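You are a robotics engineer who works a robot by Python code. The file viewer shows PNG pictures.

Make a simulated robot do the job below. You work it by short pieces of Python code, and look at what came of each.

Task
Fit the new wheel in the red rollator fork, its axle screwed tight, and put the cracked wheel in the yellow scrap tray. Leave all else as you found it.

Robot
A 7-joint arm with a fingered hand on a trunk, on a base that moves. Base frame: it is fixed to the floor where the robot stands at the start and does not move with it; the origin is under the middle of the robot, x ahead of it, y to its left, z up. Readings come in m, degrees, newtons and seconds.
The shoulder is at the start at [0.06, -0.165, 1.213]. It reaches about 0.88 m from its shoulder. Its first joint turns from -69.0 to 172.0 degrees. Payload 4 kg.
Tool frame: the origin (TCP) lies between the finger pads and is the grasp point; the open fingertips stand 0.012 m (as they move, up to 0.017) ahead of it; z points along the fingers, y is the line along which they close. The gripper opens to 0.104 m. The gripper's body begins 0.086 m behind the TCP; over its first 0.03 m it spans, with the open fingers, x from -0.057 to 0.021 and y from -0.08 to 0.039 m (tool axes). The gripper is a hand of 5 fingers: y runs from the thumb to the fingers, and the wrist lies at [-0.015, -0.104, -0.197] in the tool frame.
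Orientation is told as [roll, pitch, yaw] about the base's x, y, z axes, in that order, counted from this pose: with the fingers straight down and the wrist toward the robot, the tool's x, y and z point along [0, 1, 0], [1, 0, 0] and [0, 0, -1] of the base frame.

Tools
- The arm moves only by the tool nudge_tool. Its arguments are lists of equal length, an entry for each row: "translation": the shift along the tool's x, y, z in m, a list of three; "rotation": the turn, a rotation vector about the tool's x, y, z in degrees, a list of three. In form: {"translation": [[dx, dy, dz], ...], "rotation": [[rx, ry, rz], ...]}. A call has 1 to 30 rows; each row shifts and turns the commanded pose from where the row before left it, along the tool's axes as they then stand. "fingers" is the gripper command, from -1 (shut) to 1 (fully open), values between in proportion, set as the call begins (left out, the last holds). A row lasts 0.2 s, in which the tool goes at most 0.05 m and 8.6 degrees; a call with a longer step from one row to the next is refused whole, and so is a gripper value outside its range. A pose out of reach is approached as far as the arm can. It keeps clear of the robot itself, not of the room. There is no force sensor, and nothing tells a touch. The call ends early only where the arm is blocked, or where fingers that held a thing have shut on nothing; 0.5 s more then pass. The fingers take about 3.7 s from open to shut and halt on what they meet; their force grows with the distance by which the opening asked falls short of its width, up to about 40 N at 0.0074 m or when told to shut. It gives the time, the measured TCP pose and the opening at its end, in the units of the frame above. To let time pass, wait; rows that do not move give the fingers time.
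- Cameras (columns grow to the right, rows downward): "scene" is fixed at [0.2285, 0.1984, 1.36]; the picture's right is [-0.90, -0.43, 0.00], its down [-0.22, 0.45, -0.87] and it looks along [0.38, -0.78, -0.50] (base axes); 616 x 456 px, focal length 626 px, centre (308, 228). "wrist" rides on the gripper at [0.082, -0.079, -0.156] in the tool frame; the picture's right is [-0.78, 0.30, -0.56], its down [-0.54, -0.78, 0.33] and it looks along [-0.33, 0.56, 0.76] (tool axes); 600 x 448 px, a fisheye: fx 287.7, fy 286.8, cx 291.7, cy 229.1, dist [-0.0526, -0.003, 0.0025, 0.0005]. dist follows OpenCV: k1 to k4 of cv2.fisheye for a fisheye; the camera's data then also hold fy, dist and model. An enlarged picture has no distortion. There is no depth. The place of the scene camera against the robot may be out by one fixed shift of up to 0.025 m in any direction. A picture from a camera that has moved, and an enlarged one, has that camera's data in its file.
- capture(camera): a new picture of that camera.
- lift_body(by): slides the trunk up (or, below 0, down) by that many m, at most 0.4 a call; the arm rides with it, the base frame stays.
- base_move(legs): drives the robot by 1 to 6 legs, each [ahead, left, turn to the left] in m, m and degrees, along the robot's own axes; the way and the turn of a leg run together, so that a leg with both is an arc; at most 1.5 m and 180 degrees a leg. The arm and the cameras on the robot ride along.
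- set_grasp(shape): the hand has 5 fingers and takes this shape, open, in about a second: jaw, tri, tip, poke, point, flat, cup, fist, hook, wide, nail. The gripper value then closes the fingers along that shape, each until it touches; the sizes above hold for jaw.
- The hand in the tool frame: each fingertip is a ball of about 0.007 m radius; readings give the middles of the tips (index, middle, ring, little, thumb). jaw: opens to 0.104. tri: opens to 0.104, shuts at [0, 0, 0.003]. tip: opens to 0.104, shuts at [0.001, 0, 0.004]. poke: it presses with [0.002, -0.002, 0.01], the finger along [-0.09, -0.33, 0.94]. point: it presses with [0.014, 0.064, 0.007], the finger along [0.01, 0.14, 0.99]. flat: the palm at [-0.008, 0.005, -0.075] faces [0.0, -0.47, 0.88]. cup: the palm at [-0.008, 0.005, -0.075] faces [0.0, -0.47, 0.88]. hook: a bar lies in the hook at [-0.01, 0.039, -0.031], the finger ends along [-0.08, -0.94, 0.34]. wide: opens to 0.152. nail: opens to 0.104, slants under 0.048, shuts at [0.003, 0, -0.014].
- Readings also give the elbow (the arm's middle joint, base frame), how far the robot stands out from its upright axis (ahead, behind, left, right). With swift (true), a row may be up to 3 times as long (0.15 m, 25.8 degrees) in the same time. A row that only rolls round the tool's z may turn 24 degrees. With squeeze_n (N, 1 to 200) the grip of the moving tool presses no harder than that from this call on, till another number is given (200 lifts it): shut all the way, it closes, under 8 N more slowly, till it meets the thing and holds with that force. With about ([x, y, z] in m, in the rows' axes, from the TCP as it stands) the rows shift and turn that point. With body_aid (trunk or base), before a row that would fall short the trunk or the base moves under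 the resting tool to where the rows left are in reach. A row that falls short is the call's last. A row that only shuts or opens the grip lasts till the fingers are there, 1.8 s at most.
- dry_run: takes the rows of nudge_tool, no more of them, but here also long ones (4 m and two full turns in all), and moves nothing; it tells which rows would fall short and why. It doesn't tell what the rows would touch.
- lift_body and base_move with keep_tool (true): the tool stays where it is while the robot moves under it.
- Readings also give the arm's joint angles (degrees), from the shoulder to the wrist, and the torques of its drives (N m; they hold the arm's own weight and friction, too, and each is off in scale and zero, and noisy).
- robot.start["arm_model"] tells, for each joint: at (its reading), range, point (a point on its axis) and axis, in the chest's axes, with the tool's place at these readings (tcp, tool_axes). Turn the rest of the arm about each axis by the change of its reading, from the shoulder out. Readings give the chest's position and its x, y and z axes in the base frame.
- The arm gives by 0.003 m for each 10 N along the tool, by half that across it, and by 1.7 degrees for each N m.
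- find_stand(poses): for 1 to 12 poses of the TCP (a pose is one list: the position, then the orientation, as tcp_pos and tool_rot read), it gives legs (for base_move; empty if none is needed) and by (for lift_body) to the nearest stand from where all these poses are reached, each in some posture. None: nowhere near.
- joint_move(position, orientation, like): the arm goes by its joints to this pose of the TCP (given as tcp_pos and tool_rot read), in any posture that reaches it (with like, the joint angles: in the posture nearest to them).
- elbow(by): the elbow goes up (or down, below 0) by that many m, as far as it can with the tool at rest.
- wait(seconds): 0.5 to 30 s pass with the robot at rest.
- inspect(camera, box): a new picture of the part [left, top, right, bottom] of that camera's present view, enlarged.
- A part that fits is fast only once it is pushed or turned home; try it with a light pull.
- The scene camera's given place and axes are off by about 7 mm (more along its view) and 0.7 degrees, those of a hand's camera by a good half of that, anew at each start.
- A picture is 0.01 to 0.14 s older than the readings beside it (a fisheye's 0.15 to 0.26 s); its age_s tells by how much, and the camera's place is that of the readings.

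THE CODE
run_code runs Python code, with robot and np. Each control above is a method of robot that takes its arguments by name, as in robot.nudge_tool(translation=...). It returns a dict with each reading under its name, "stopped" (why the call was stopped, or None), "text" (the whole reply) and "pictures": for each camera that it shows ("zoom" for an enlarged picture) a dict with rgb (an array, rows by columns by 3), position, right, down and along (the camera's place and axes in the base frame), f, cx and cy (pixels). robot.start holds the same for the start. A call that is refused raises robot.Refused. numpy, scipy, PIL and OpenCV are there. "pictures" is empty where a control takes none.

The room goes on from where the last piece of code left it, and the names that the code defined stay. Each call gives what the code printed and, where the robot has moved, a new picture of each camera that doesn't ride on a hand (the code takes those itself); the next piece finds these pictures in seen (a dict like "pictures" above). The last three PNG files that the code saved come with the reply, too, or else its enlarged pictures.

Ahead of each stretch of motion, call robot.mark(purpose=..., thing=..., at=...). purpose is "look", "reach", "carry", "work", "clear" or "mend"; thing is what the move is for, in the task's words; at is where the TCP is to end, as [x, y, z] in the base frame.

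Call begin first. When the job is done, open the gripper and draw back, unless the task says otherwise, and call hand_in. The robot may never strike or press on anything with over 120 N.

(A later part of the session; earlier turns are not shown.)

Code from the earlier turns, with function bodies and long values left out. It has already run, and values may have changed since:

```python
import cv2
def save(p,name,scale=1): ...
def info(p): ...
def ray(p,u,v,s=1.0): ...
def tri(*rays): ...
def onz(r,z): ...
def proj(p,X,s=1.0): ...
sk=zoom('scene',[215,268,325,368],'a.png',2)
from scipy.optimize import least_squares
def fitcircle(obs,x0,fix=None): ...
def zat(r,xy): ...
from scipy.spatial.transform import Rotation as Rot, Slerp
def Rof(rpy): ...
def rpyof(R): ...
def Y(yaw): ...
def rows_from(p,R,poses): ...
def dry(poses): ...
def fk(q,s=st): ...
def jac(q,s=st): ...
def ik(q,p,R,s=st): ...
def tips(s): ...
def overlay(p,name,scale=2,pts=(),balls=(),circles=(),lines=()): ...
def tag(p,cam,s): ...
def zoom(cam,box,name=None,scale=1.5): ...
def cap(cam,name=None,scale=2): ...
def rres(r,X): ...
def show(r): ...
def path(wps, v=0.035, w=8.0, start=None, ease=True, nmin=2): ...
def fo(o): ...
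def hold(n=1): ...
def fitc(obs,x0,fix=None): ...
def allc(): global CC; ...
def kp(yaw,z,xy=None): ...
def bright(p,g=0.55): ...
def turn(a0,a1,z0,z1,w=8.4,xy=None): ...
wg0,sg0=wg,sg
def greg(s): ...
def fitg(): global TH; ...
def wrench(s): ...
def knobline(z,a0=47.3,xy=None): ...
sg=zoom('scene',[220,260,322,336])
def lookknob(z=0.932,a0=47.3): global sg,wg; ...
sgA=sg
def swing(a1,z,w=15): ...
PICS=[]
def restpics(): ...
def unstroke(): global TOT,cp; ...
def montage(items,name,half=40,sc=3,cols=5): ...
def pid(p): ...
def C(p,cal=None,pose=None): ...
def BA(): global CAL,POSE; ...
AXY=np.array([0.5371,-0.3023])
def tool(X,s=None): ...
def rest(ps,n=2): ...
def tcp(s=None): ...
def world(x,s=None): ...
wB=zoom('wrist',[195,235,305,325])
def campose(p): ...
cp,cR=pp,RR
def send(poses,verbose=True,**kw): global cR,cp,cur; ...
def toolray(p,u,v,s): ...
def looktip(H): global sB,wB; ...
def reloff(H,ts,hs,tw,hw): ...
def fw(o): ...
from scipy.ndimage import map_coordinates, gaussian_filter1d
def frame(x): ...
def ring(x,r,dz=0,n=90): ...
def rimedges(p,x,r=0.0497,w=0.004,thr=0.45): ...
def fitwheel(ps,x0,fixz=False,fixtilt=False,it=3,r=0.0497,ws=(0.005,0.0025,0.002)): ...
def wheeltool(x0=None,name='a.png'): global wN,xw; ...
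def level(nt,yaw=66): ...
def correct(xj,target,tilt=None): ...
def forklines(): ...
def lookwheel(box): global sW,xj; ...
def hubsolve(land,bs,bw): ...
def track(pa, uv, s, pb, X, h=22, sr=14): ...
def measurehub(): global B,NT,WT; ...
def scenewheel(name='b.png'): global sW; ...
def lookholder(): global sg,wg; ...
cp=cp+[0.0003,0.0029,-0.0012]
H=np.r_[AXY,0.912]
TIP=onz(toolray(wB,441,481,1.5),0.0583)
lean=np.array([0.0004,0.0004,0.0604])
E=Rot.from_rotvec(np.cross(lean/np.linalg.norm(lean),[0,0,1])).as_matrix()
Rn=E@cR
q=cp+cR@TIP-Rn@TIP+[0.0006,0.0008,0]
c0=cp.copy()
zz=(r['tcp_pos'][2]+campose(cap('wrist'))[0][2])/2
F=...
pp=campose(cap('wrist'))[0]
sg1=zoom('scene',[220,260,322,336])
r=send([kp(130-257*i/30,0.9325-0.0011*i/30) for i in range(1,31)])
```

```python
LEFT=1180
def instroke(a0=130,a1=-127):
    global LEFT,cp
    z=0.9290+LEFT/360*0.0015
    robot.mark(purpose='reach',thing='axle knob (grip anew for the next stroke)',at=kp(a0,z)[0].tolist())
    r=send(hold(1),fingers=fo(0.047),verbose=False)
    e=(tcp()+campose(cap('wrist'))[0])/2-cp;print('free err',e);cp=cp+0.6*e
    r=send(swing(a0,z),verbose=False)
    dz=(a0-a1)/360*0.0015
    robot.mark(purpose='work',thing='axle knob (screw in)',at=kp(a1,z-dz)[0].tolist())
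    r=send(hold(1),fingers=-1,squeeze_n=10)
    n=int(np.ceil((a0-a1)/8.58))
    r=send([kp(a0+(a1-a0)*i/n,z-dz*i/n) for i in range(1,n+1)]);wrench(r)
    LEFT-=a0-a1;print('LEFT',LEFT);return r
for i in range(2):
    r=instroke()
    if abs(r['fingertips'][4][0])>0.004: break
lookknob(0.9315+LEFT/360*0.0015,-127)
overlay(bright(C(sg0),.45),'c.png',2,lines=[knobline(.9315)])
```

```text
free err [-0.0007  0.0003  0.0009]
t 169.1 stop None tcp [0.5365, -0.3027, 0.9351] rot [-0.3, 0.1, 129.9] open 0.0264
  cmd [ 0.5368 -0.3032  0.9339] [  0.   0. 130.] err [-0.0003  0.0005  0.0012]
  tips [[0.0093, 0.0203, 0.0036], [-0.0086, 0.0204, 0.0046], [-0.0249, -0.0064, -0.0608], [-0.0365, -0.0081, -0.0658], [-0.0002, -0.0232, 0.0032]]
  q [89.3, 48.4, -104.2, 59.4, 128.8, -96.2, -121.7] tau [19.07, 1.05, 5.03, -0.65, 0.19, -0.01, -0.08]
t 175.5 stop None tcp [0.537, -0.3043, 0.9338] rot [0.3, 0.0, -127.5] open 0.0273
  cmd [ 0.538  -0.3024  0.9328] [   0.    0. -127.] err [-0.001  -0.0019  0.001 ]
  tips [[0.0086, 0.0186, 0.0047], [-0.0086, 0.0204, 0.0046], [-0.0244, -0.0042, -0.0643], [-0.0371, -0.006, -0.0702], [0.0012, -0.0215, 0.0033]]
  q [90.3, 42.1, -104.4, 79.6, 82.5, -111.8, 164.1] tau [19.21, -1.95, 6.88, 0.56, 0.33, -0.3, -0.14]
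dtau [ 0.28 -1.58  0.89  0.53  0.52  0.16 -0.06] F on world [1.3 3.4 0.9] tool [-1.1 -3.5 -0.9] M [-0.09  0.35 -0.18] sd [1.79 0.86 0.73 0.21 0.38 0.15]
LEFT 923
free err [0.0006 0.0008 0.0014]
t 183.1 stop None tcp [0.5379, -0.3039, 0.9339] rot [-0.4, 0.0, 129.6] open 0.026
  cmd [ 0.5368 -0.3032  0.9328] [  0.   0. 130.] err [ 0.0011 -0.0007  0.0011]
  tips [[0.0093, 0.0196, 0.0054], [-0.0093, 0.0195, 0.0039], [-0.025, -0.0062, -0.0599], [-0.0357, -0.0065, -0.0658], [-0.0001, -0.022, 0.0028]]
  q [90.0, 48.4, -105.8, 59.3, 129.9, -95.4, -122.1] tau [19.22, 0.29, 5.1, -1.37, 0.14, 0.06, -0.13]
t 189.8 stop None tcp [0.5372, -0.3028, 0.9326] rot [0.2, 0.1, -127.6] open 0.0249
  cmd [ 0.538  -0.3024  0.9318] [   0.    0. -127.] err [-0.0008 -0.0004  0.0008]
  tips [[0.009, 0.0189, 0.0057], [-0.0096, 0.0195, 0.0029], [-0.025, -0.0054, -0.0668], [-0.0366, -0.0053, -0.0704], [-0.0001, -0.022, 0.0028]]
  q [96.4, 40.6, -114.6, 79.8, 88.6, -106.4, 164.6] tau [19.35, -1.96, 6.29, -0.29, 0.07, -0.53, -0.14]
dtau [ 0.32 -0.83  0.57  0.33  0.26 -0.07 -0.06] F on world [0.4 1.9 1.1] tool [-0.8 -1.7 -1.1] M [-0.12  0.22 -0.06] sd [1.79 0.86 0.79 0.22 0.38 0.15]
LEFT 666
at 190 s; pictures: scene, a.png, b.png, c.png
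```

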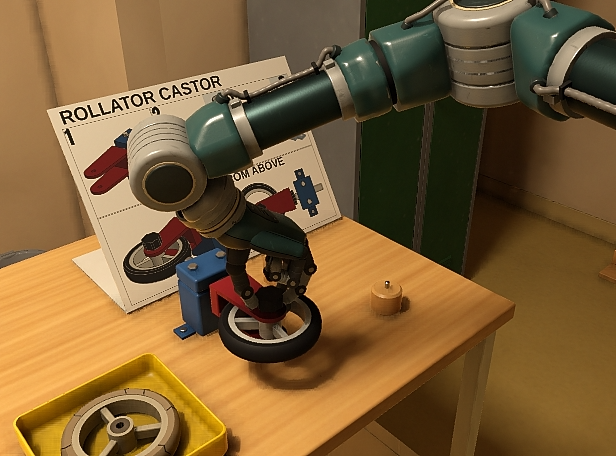

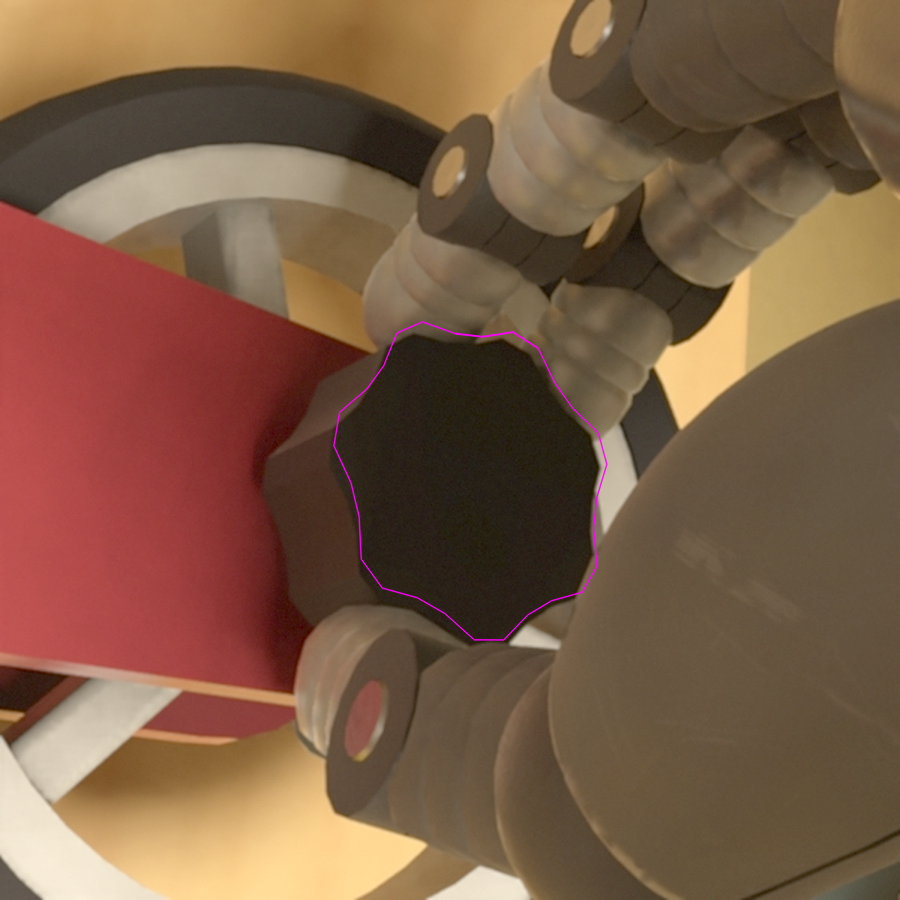

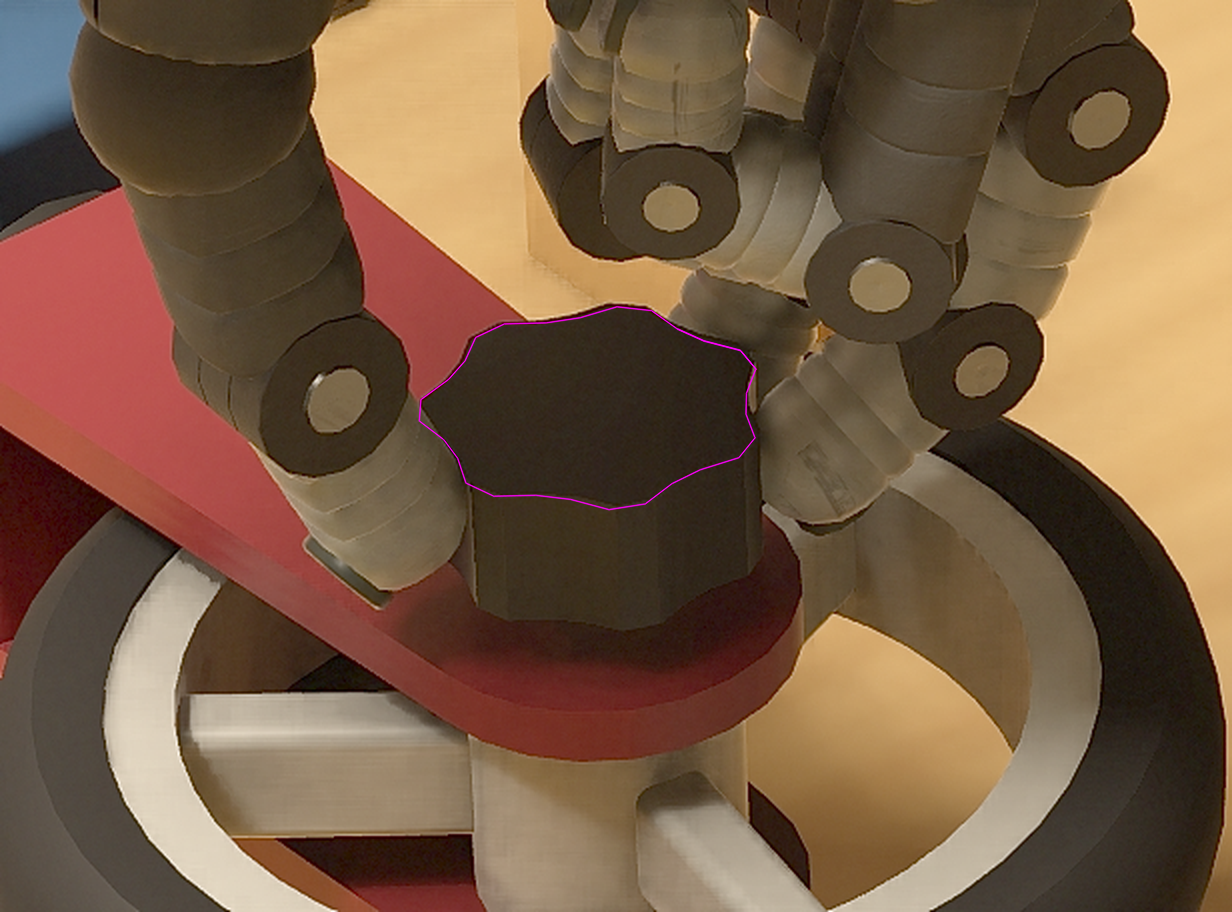

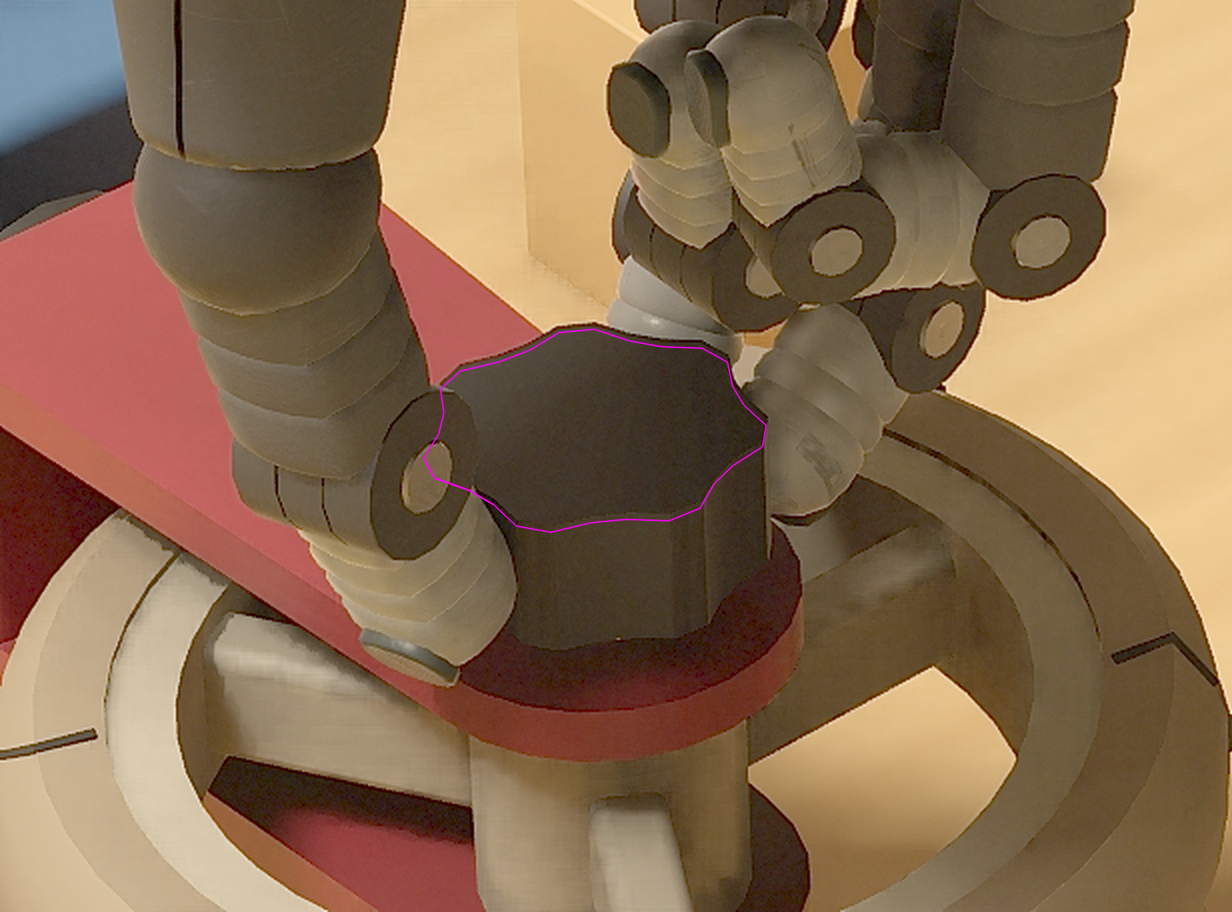

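```python
LEFT=620
def instroke(a0=132,a1=-125):
    global LEFT,cp
    z=0.9280+LEFT/360*0.0015
    robot.mark(purpose='reach',thing='axle knob (grip anew for the next stroke)',at=kp(a0,z)[0].tolist())
    r=send(hold(1),fingers=fo(0.047),verbose=False)
    e=(tcp()+campose(cap('wrist'))[0])/2-cp;print('free err',e);cp=cp+0.6*e
    r=send(swing(a0,z),verbose=False)
    dz=(a0-a1)/360*0.0015
    robot.mark(purpose='work',thing='axle knob (screw in)',at=kp(a1,z-dz)[0].tolist())
    r=send(hold(1),fingers=-1,squeeze_n=10)
    n=int(np.ceil((a0-a1)/8.58))
    r=send([kp(a0+(a1-a0)*i/n,z-dz*i/n) for i in range(1,n+1)]);wrench(r)
    LEFT-=a0-a1;print('LEFT',LEFT);return r
for i in range(2):
    r=instroke()
    if abs(r['fingertips'][4][0])>0.004: break
lookknob(0.932+LEFT/360*0.0015,-125)
```

```text
free err [-0.0014 -0.0006  0.0021]
t 197.6 stop None tcp [0.5367, -0.3034, 0.931] rot [-0.2, -0.1, 131.6] open 0.0271
  cmd [ 0.5368 -0.3032  0.9306] [  0.   0. 132.] err [-0.0001 -0.0002  0.0004]
  tips [[0.0091, 0.0193, 0.0037], [-0.0078, 0.0201, 0.0043], [-0.0244, -0.0068, -0.0589], [-0.0353, -0.0077, -0.0648], [0.0003, -0.0216, 0.0024]]
  q [88.0, 47.7, -103.2, 58.4, 127.7, -96.9, -123.4] tau [19.13, 0.15, 5.31, 0.56, 0.75, -0.27, -0.02]
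t 204.1 stop None tcp [0.5382, -0.3014, 0.9311] rot [0.3, 0.0, -125.8] open 0.0263
  cmd [ 0.538  -0.3023  0.9295] [   0.    0. -125.] err [0.0002 0.0009 0.0016]
  tips [[0.0091, 0.0193, 0.0037], [-0.0092, 0.0213, 0.0044], [-0.025, -0.0042, -0.066], [-0.0371, -0.0057, -0.0711], [0.0001, -0.0211, 0.0027]]
  q [89.2, 42.2, -103.6, 80.1, 80.9, -111.5, 163.0] tau [19.05, -2.19, 6.63, 0.65, 0.44, -0.33, -0.14]
dtau [ 0.17 -1.96  0.63  0.53  0.65  0.13 -0.06] F on world [2.1 4.1 0.2] tool [-0.7 -4.6 -0.2] M [-0.24  0.64 -0.32] sd [1.78 0.87 0.73 0.21 0.37 0.15]
LEFT 363
free err [0.0002 0.0007 0.0024]
t 211.8 stop None tcp [0.5364, -0.3037, 0.9293] rot [-0.2, 0.1, 131.4] open 0.0278
  cmd [ 0.5368 -0.3032  0.9295] [  0.   0. 132.] err [-0.0004 -0.0005 -0.0002]
  tips [[0.0094, 0.019, 0.004], [-0.0092, 0.0215, 0.0037], [-0.0245, -0.0071, -0.0601], [-0.0363, -0.0077, -0.0653], [-0.0006, -0.0223, 0.0031]]
  q [87.6, 48.1, -102.5, 58.9, 127.2, -96.7, -123.0] tau [19.57, 0.75, 5.52, 0.13, 0.51, -0.23, -0.02]
t 218.3 stop None tcp [0.5373, -0.3038, 0.9275] rot [0.2, 0.1, -125.8] open 0.0249
  cmd [ 0.538  -0.3023  0.9284] [   0.    0. -125.] err [-0.0007 -0.0015 -0.0009]
  tips [[0.0088, 0.0197, 0.0043], [-0.0089, 0.0202, 0.0037], [-0.0251, -0.0035, -0.0657], [-0.0372, -0.0062, -0.0707], [0.0005, -0.0214, 0.0028]]
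  q [89.4, 42.4, -103.8, 80.6, 81.1, -111.3, 163.2] tau [19.94, -1.72, 7.19, 0.93, 0.39, -0.73, -0.19]
dtau [ 1.11 -1.47  1.17  0.81  0.59 -0.27 -0.11] F on world [-0.6  3.5  3.4] tool [-2.5 -2.5 -3.4] M [-0.09  0.25 -0.08] sd [1.76 0.87 0.73 0.21 0.37 0.15]
LEFT 106
at 218 s; pictures: scene, a.png, b.png
```

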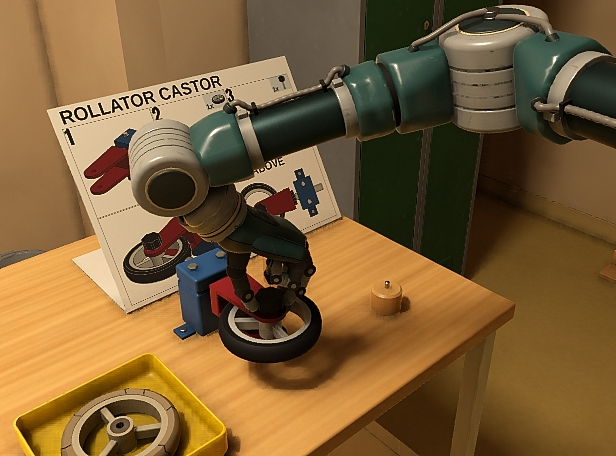

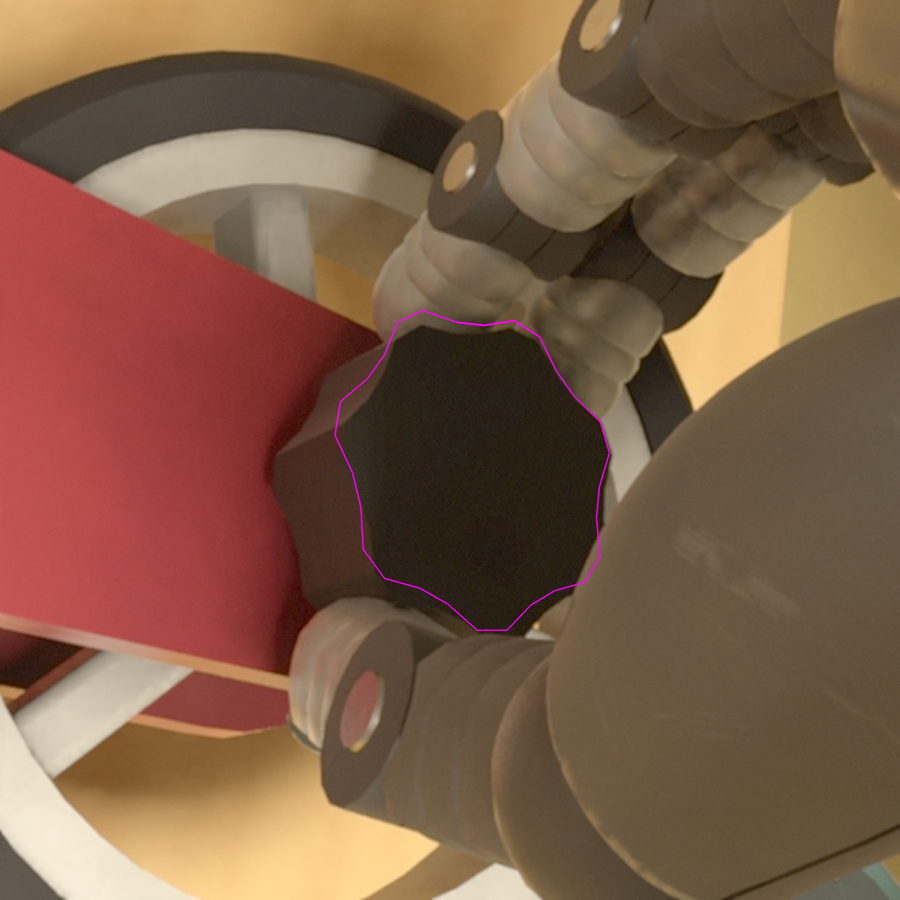

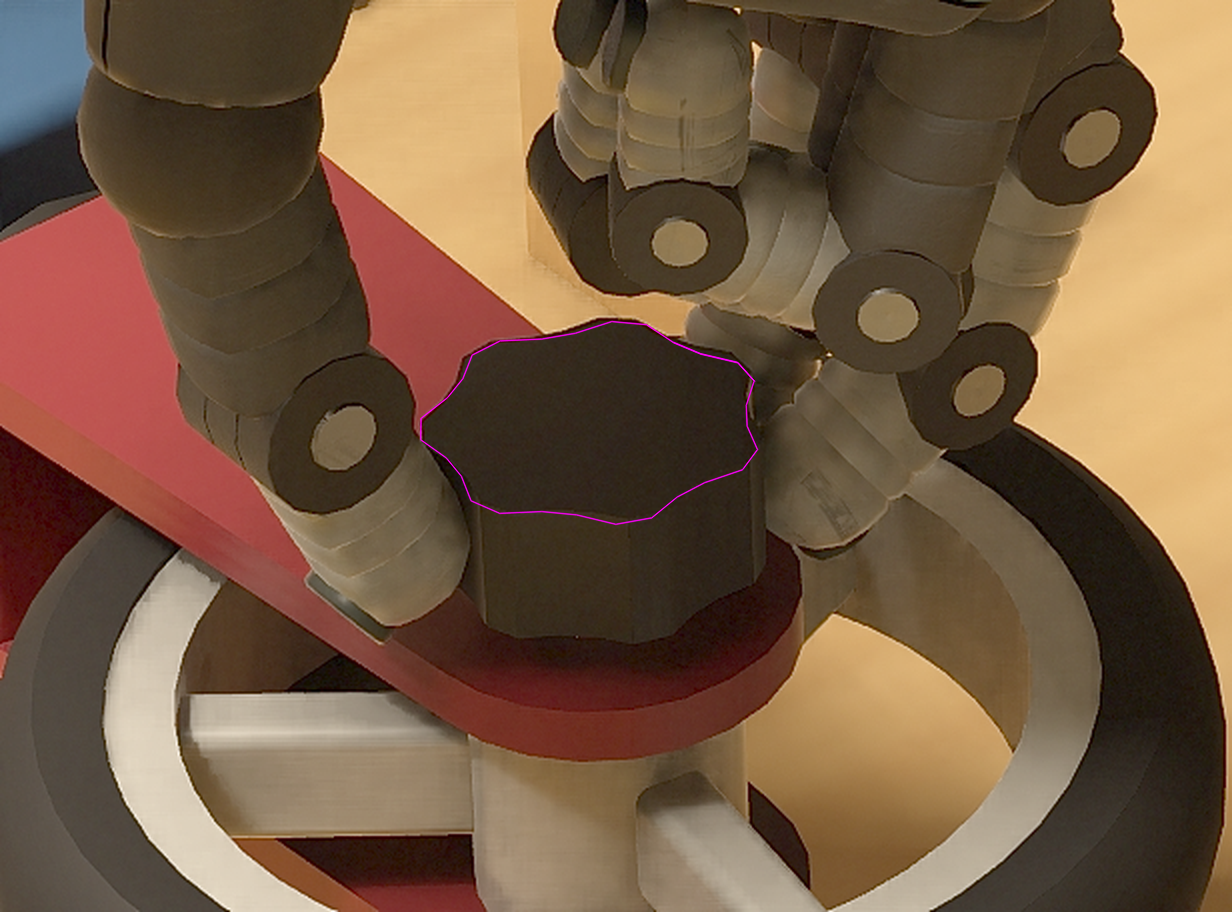

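```python
LEFT=160
r=instroke(137,0)
a=0
while r['fingertips'][4][0]>-0.003 and a>-70:
    r=send([kp(a-7,0.928),kp(a-14,0.928)],verbose=False);a-=14
    print(a,r['tool_rot'],[r['fingertips'][i] for i in(0,1,4)])
wrench(r)
lookknob(0.932,a)
```

```text
free err [-0.0005  0.0017  0.002 ]
t 226.0 stop None tcp [0.5364, -0.3046, 0.9297] rot [-0.3, -0.1, 136.3] open 0.0281
  cmd [ 0.5369 -0.3032  0.9287] [  0.   0. 137.] err [-0.0005 -0.0014  0.001 ]
  tips [[0.009, 0.0209, 0.0035], [-0.0088, 0.0206, 0.0041], [-0.025, -0.0076, -0.0602], [-0.0368, -0.0082, -0.0657], [-0.0002, -0.0217, 0.0035]]
  q [89.1, 46.3, -105.4, 57.3, 127.7, -98.7, -127.7] tau [19.66, -0.07, 5.34, 0.08, 0.7, -0.28, -0.02]
t 229.8 stop None tcp [0.5356, -0.302, 0.9292] rot [-0.1, -0.4, -0.3] open 0.0275
  cmd [ 0.5366 -0.3015  0.9281] [0. 0. 0.] err [-0.001  -0.0005  0.0011]
  tips [[0.009, 0.0201, 0.0038], [-0.0088, 0.0206, 0.0041], [-0.0259, -0.0046, -0.0662], [-0.0374, -0.0049, -0.0717], [0.0008, -0.0214, 0.0034]]
  q [98.7, 73.0, -116.4, 111.1, 53.8, -46.1, 55.5] tau [13.09, -2.38, 7.83, -0.37, -0.66, 0.59, -0.03]
dtau [ 0.5  -0.22  0.68 -1.1  -0.28 -0.07  0.05] F on world [ 3.9 -0.4  0.1] tool [-0.4  3.9 -0.1] M [-0.13  0.46 -0.12] sd [1.58 1.   0.91 0.21 0.3  0.14]
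LEFT 23
-14 [0.3, -0.5, -14.2] [[0.009, 0.0201, 0.0038], [-0.0084, 0.0207, 0.0041], [0.0001, -0.0212, 0.0025]]
-28 [0.2, 0.0, -28.4] [[0.009, 0.0201, 0.0038], [-0.0089, 0.0209, 0.0041], [-0.0016, -0.0211, 0.0028]]
-42 [0.4, 0.0, -42.3] [[0.0097, 0.0199, 0.0044], [-0.0089, 0.0209, 0.0041], [-0.0016, -0.0211, 0.0028]]
-56 [0.3, 0.2, -56.2] [[0.0093, 0.0194, 0.0041], [-0.0089, 0.0209, 0.0041], [0.0024, -0.0196, 0.0032]]
-70 [0.4, 0.1, -70.2] [[0.0095, 0.0194, 0.0049], [-0.0089, 0.0209, 0.0041], [0.0009, -0.0213, 0.0032]]
dtau [-2.07  0.25 -1.28  0.06  0.78 -0.55  0.  ] F on world [-0.9  0.9 -2.3] tool [-0.5 -1.2  2.3] M [-0.33  0.49 -0.51] sd [1.41 1.1  0.81 0.27 0.27 0.18]
at 234 s; pictures: scene, a.png, b.png
```

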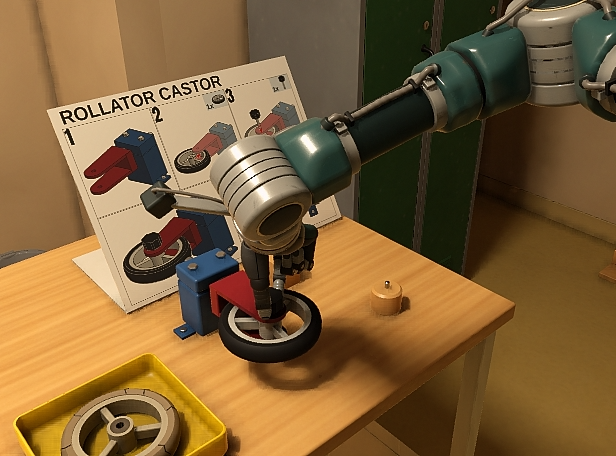

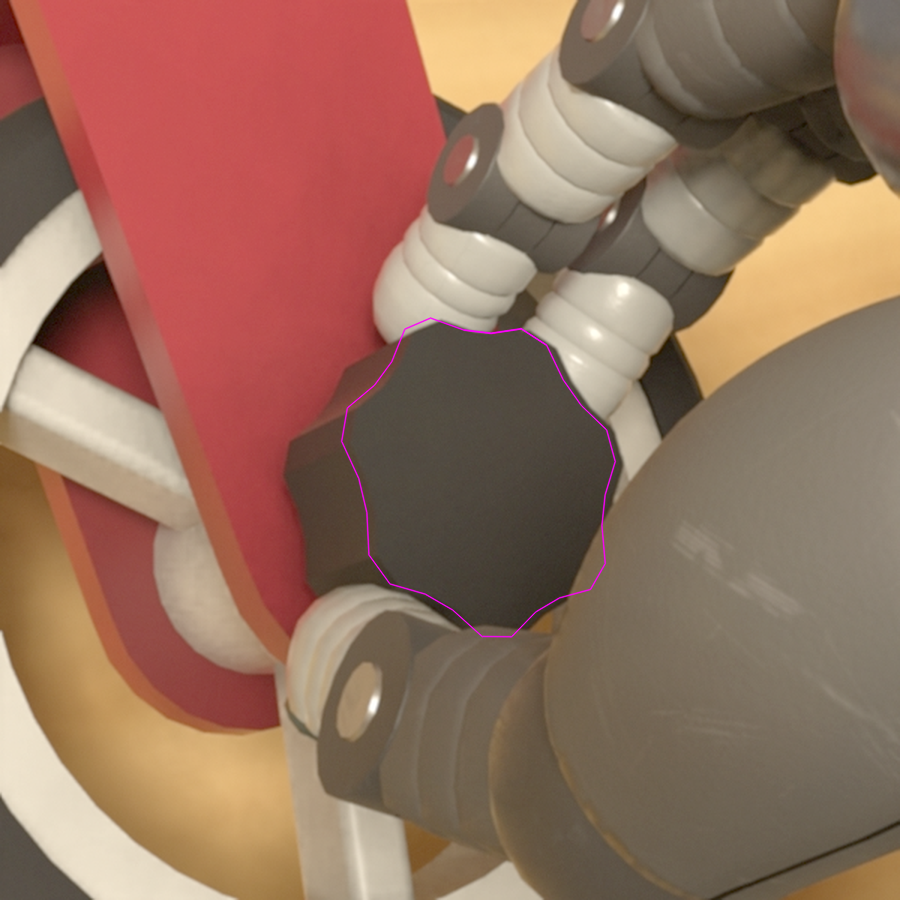

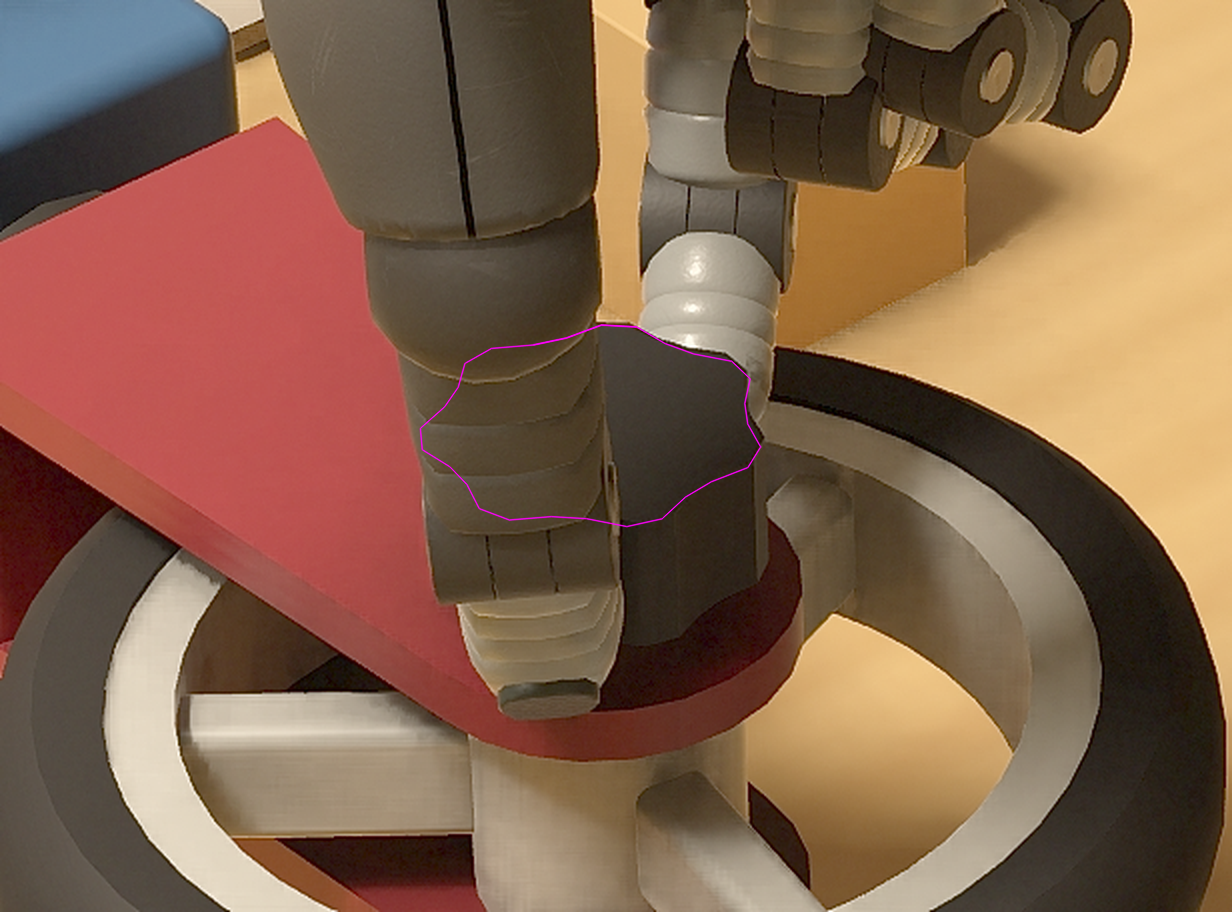

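```python
def knobfit(p,zs=np.arange(0.931,0.9335,0.0001)):
    g=cv2.GaussianBlur(np.log(p['rgb'].astype(np.float32).mean(2)+4),(0,0),0.7)
    gx=cv2.Sobel(g,cv2.CV_32F,1,0);gy=cv2.Sobel(g,cv2.CV_32F,0,1);pc=C(p);best=(-1,)
    for z in zs:
        for a0 in np.arange(0,360/7,0.5):
            uv=proj(pc,np.array(knobline(z,a0))[:29]);d=np.diff(uv,axis=0);n=np.c_[d[:,1],-d[:,0]]/np.linalg.norm(d,axis=1)[:,None]
            t=np.linspace(0.1,0.9,6)[:,None,None];Q=(uv[:-1]+t*d).reshape(-1,2);N=np.tile(n,(6,1))
            v=np.abs(map_coordinates(gx,Q.T[::-1],order=1)*N[:,0]+map_coordinates(gy,Q.T[::-1],order=1)*N[:,1])
            s=np.sqrt(v).mean()
            if s>best[0]: best=(round(float(s),3),round(float(z),4),float(a0))
    return best
print('orig',knobfit(sg0),'at -77',knobfit(sgA),'now',knobfit(sg))
robot.mark(purpose='work',thing='axle knob (tighten)',at=kp(-98,0.928)[0].tolist())
r=send(hold(3)+turn(-70,-98,0.928,0.928,w=5)+[kp(-98,0.928)]*2,squeeze_n=200,fingers=-1);wrench(r)
lookknob(0.932,36);print(knobfit(sg))
```

```text
orig (1.347, 0.9324, 47.5) at -77 (1.333, 0.9327, 41.5) now (0.859, 0.9325, 35.5)
t 236.3 stop None tcp [0.5363, -0.3005, 0.9285] rot [0.0, 0.0, -98.0] open 0.0187
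  cmd [ 0.538  -0.3019  0.928 ] [  0.   0. -98.] err [-0.0017  0.0014  0.0005]
  tips [[0.0114, 0.0198, 0.0043], [-0.0154, 0.0134, 0.0021], [-0.0245, -0.0039, -0.0648], [-0.0374, -0.0049, -0.0717], [-0.0067, -0.0178, 0.0026]]
  q [91.7, 47.1, -107.4, 93.6, 68.7, -104.2, 144.7] tau [19.13, 1.29, 6.2, -1.57, -1.13, -0.82, 0.16]
dtau [ 1.53  1.84 -0.09 -1.78 -0.72 -0.47  0.24] F on world [ 2.5 -4.2  1.6] tool [ 3.1  3.8 -1.6] M [ 0.17  0.23 -0.28] sd [1.53 1.   0.76 0.25 0.31 0.17]
(1.107, 0.9325, 36.5)
at 236 s; pictures: scene, a.png, b.png
```

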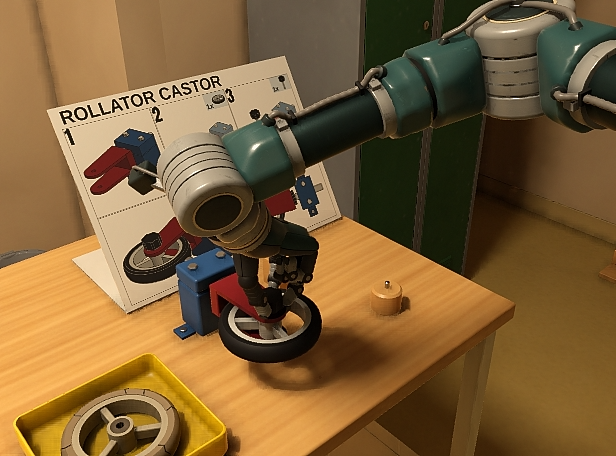

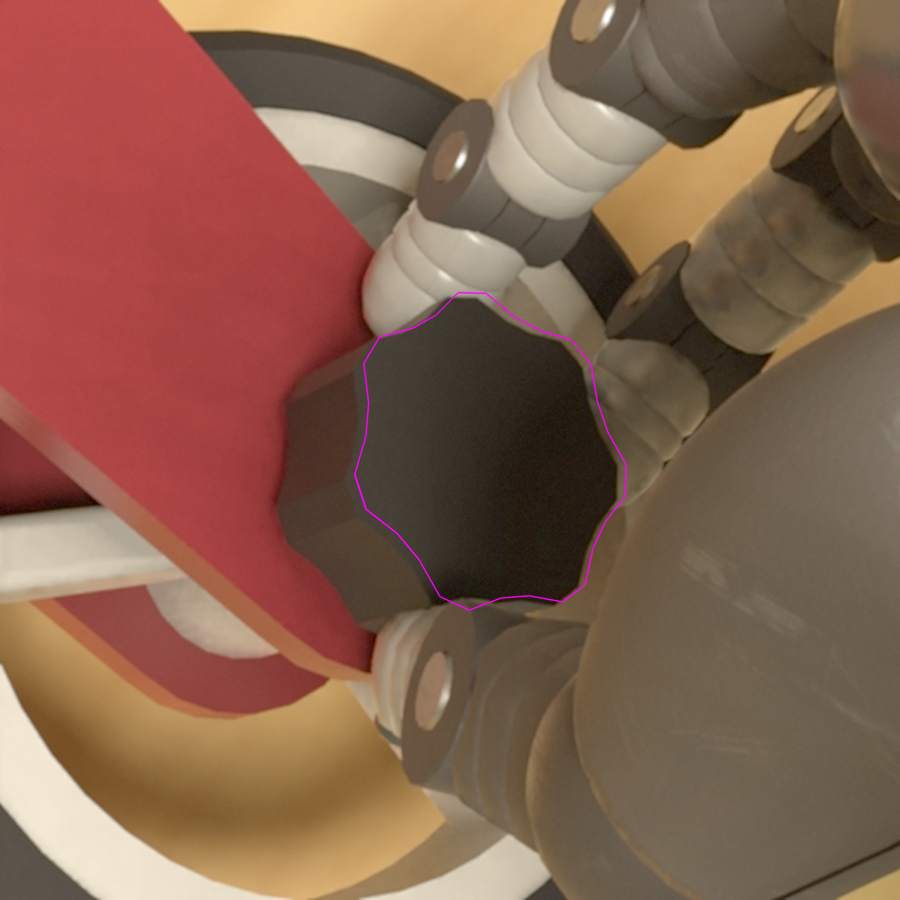

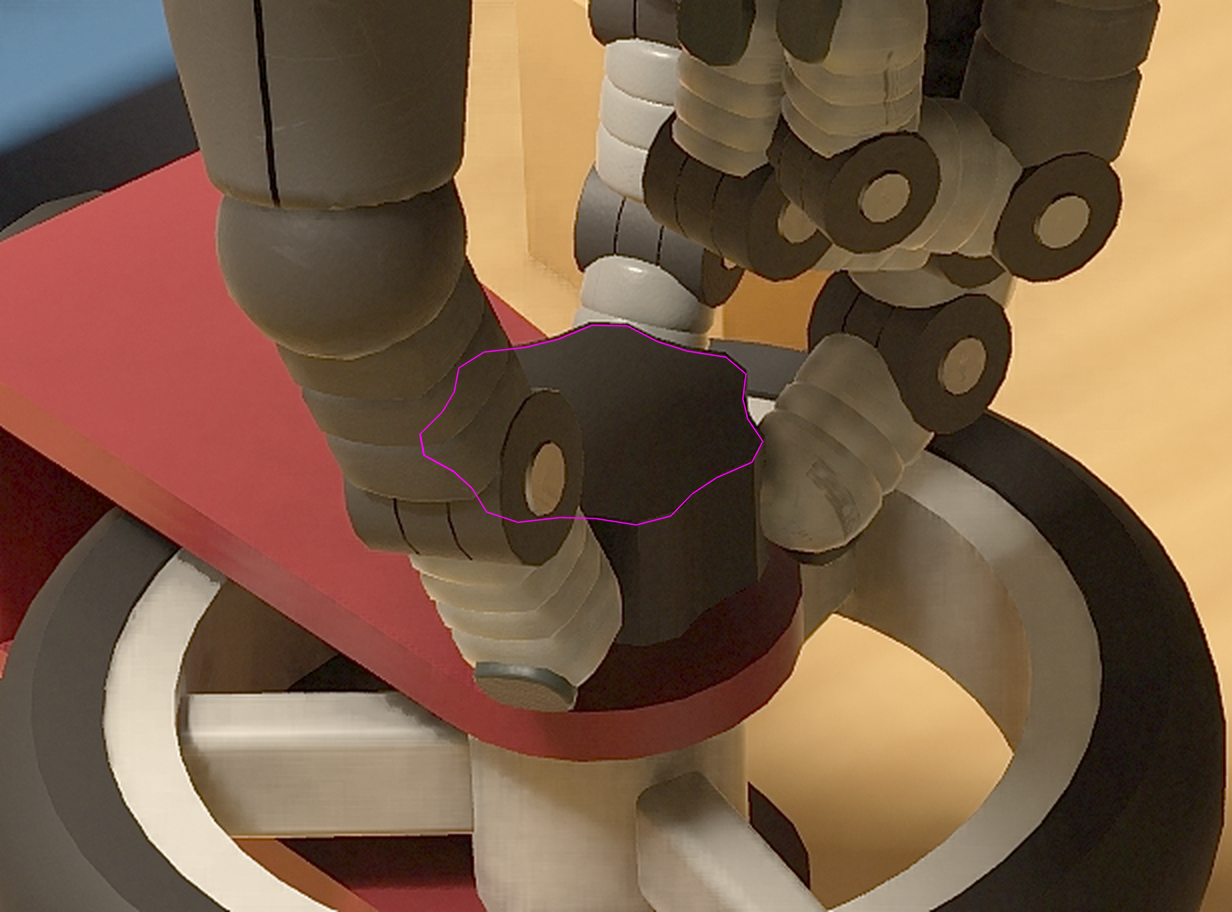

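```python
def kpoly(x):
    z,a0,lat,R,r=x;a=np.radians(a0+(np.arange(29)-0.5)*360/28);rad=np.array([R,R,r,r]*8)[:29]
    c=AXY+lat*np.array([0.86,0.51]);return np.c_[c[0]+rad*np.cos(a),c[1]+rad*np.sin(a),z+0*a]
def knobfine(p,z,a0,free=(0,1,2),R=0.0169,r=0.0150,name=None):
    pc=C(p);g=p['rgb'].astype(float).mean(2);x=np.array([z,a0,0,R,r]);free=list(free)
    for it in range(3):
        V=kpoly(x);uv=proj(pc,V);cen=uv[:28].mean(0);E=[]
        for i in range(28):
            d=uv[i+1]-uv[i];L=np.linalg.norm(d);n=np.array([d[1],-d[0]])/L
            if n@(uv[i]-cen)<0:n=-n
            if n[1]>-0.45 or (uv[i]+uv[i+1])[1]/2>cen[1]-8: continue
            for t in np.arange(2,L-2,1.0):
                s=np.linspace(-4,4,41);Q=uv[i]+d*t/L+s[:,None]*n;v=map_coordinates(g,Q.T[::-1],order=1)
                lo,hi=v[:6].mean(),v[-6:].mean()
                if hi-lo<22 or lo>40: continue
                k=np.argmax(v>(lo+hi)/2)
                if k<8 or k>33: continue
                ss=s[k-1]+0.2*((lo+hi)/2-v[k-1])/(v[k]-v[k-1]);E.append((i,*(uv[i]+d*t/L+ss*n)))
        E=np.array(E);I=E[:,0].astype(int)
        def f(y):
            xx=x.copy();xx[free]=y;u=proj(pc,kpoly(xx));d=u[I+1]-u[I];e=E[:,1:]-u[I]
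            return (e[:,0]*d[:,1]-e[:,1]*d[:,0])/np.linalg.norm(d,axis=1)
        s=least_squares(f,x[free],x_scale=np.array([1e-3,3,1e-3,1e-3,1e-3])[free],loss='cauchy',f_scale=0.3);x[free]=s.x
    print('z mm %.3f a0 %.1f lat %.2f R %.2f r %.2f n %d med %.2f'%(x[0]*1e3,x[1],x[2]*1e3,x[3]*1e3,x[4]*1e3,len(E),np.median(abs(s.fun))))
    return x
for n,p,z,a0 in [('orig',sg0,.9324,47.5),('orig sk',sk,.9324,47.5),('97',sgA,.9327,41.5),('751',PICS[1]['sk'],.9354,26),('1008',PICS[3]['sk'],.9364,25),('1265',PICS[5]['sk'],.9375,24),('now',sg,.9325,36.5),('now2',zoom('scene',[215,268,325,368]),.9325,36.5),('now3',zoom('scene',[222,262,324,338]),.9325,36.5)]:
    print(n,end=' ');knobfine(p,z,a0,free=(0,1,2,4));print('     ',end='');knobfine(p,z,a0,free=(0,1))
```

```text
orig z mm 932.417 a0 47.7 lat -0.09 R 16.90 r 15.25 n 119 med 0.12
     z mm 932.502 a0 47.5 lat 0.00 R 16.90 r 15.00 n 120 med 0.29
orig sk z mm 932.446 a0 47.7 lat -0.09 R 16.90 r 15.27 n 89 med 0.11
     z mm 932.533 a0 47.7 lat 0.00 R 16.90 r 15.00 n 91 med 0.19
97 z mm 932.804 a0 41.6 lat -0.14 R 16.90 r 15.17 n 108 med 0.19
     z mm 932.878 a0 41.7 lat 0.00 R 16.90 r 15.00 n 108 med 0.31
751 z mm 934.996 a0 25.2 lat -0.00 R 16.90 r 15.24 n 89 med 0.11
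     z mm 935.120 a0 25.4 lat 0.00 R 16.90 r 15.00 n 82 med 0.29
1008 z mm 935.866 a0 24.0 lat -0.01 R 16.90 r 15.28 n 99 med 0.15
     z mm 935.986 a0 24.1 lat 0.00 R 16.90 r 15.00 n 90 med 0.28
1265 z mm 936.786 a0 23.8 lat -0.06 R 16.90 r 15.26 n 115 med 0.10
     z mm 936.879 a0 23.8 lat 0.00 R 16.90 r 15.00 n 114 med 0.28
now z mm 932.440 a0 37.3 lat -0.18 R 16.90 r 15.22 n 93 med 0.15
     z mm 932.563 a0 36.5 lat 0.00 R 16.90 r 15.00 n 96 med 0.32
now2 z mm 932.452 a0 37.3 lat -0.17 R 16.90 r 15.25 n 63 med 0.07
     z mm 932.587 a0 36.5 lat 0.00 R 16.90 r 15.00 n 62 med 0.24
now3 z mm 932.441 a0 37.3 lat -0.19 R 16.90 r 15.22 n 92 med 0.15
     z mm 932.565 a0 36.3 lat 0.00 R 16.90 r 15.00 n 93 med 0.33
at 236 s; pictures: 354_zoom.png, 355_zoom.png
```

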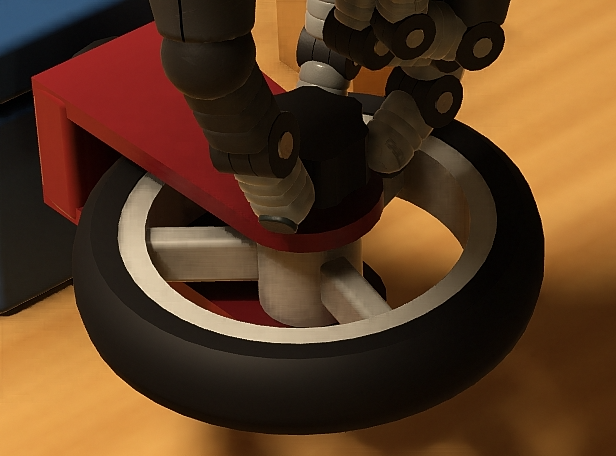

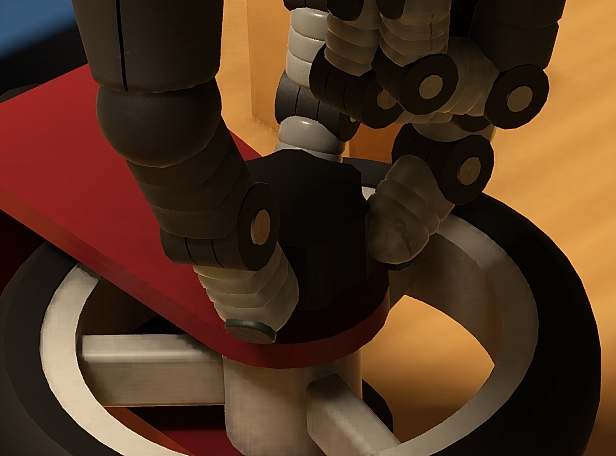

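```python
r=send(turn(-98,-110,0.928,0.928,w=5)+[kp(-110,0.928)]*3);wrench(r)
lookknob(0.9324,37.3);b=knobfit(sg);print(b);knobfine(sg,b[1],b[2],free=(0,1,2,4))
```

```text
t 237.8 stop None tcp [0.5362, -0.2996, 0.9282] rot [0.1, 0.3, -109.5] open 0.0178
  cmd [ 0.538  -0.3021  0.928 ] [   0.    0. -110.] err [-0.0018  0.0025  0.0002]
  tips [[0.0093, 0.02, 0.0038], [-0.0158, 0.0135, 0.0016], [-0.0245, -0.0039, -0.0648], [-0.0374, -0.0049, -0.0717], [-0.0067, -0.0178, 0.0026]]
  q [90.8, 44.9, -106.3, 88.2, 74.1, -107.1, 152.6] tau [18.06, 2.08, 5.02, -2.44, -0.94, -1.14, 0.34]
dtau [-0.09  2.49 -1.16 -2.58 -0.62 -0.74  0.42] F on world [ 4.6 -4.9 -1.3] tool [6.  3.1 1.3] M [-0.13  0.91 -0.85] sd [1.61 0.94 0.75 0.24 0.33 0.16]
(1.216, 0.9324, 26.5)
z mm 932.428 a0 26.3 lat -0.18 R 16.90 r 15.18 n 102 med 0.12
at 238 s; pictures: scene, a.png, b.png
```

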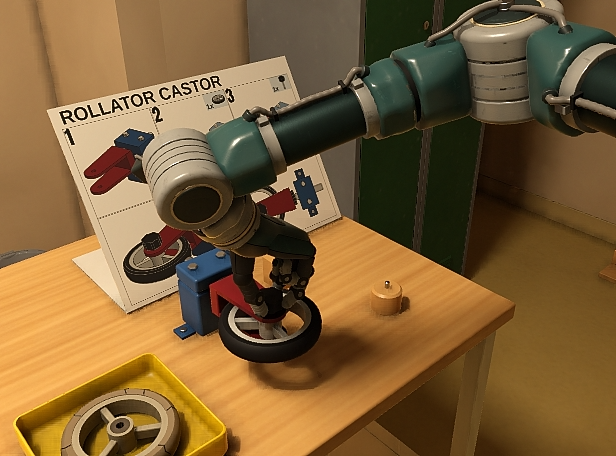

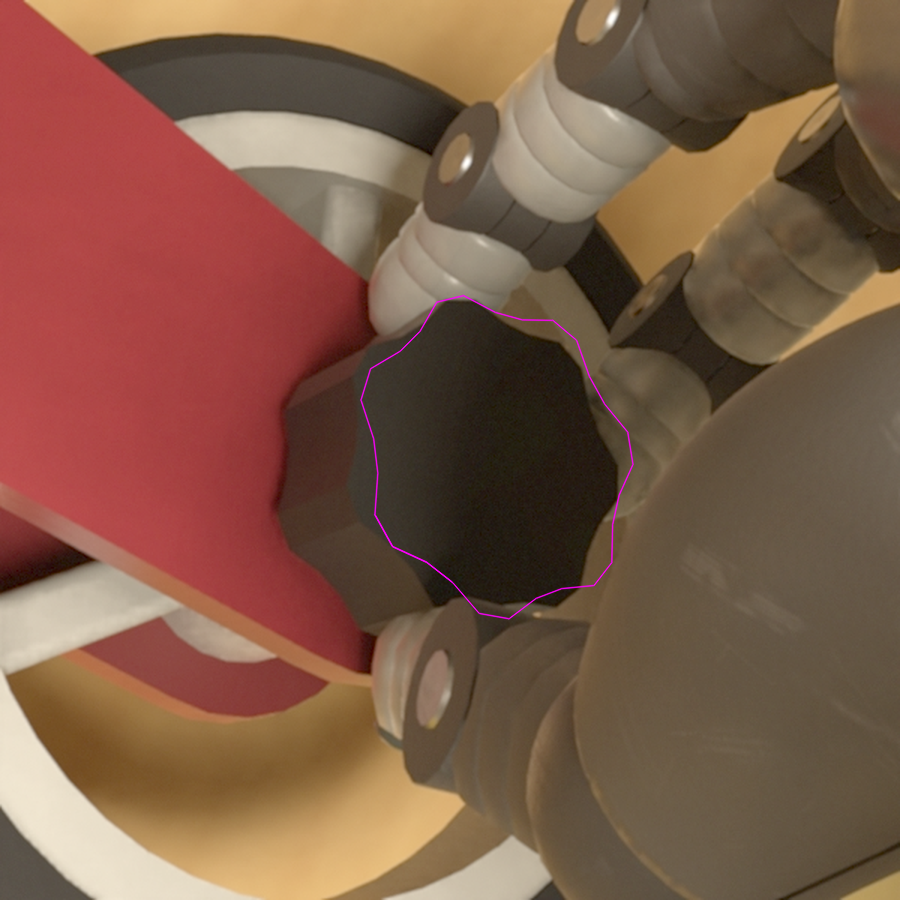

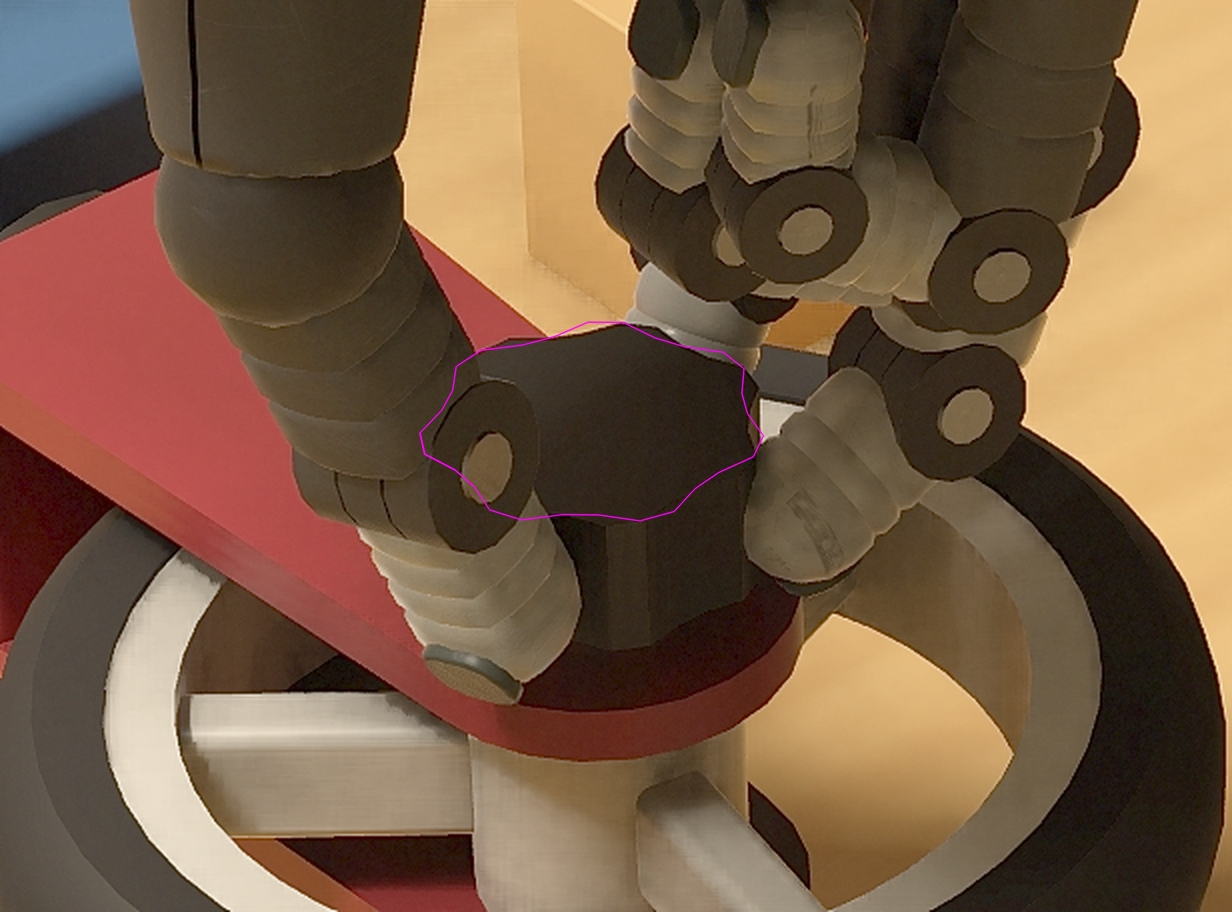

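```python
robot.mark(purpose='work',thing='axle knob (tighten)',at=kp(-124,0.928)[0].tolist())
r=send(turn(-110,-124,0.928,0.928,w=5)+[kp(-124,0.928)]*3);wrench(r)
lookknob(0.9324,26.3);b=knobfit(sg);print(b);knobfine(sg,b[1],b[2],free=(0,1,2,4))
```

```text
t 239.7 stop None tcp [0.5246, -0.3004, 0.9267] rot [-0.4, -0.6, -124.8] open 0.0114
  cmd [ 0.538  -0.3023  0.928 ] [   0.    0. -124.] err [-0.0134  0.0019 -0.0013]
  tips [[0.0095, 0.0145, 0.0029], [-0.0077, 0.0072, 0.0001], [-0.0245, -0.0039, -0.0648], [-0.0374, -0.0049, -0.0717], [-0.0109, -0.0023, -0.0039]]
  q [90.6, 42.2, -107.6, 81.3, 82.7, -109.5, 163.0] tau [28.08, -1.17, 9.95, -5.75, -5.11, 2.68, 0.49]
dtau [ 9.31 -0.77  4.03 -5.69 -4.91  3.15  0.57] F on world [28.6 -6.9  2.4] tool [ 27.4 -10.6  -2.7] M [ 0.06  0.62 -0.05] sd [1.75 0.87 0.77 0.22 0.37 0.15]
(1.026, 0.9323, 27.0)
z mm 932.389 a0 26.5 lat -0.23 R 16.90 r 15.82 n 30 med 0.10
at 240 s; pictures: scene, a.png, b.png
```

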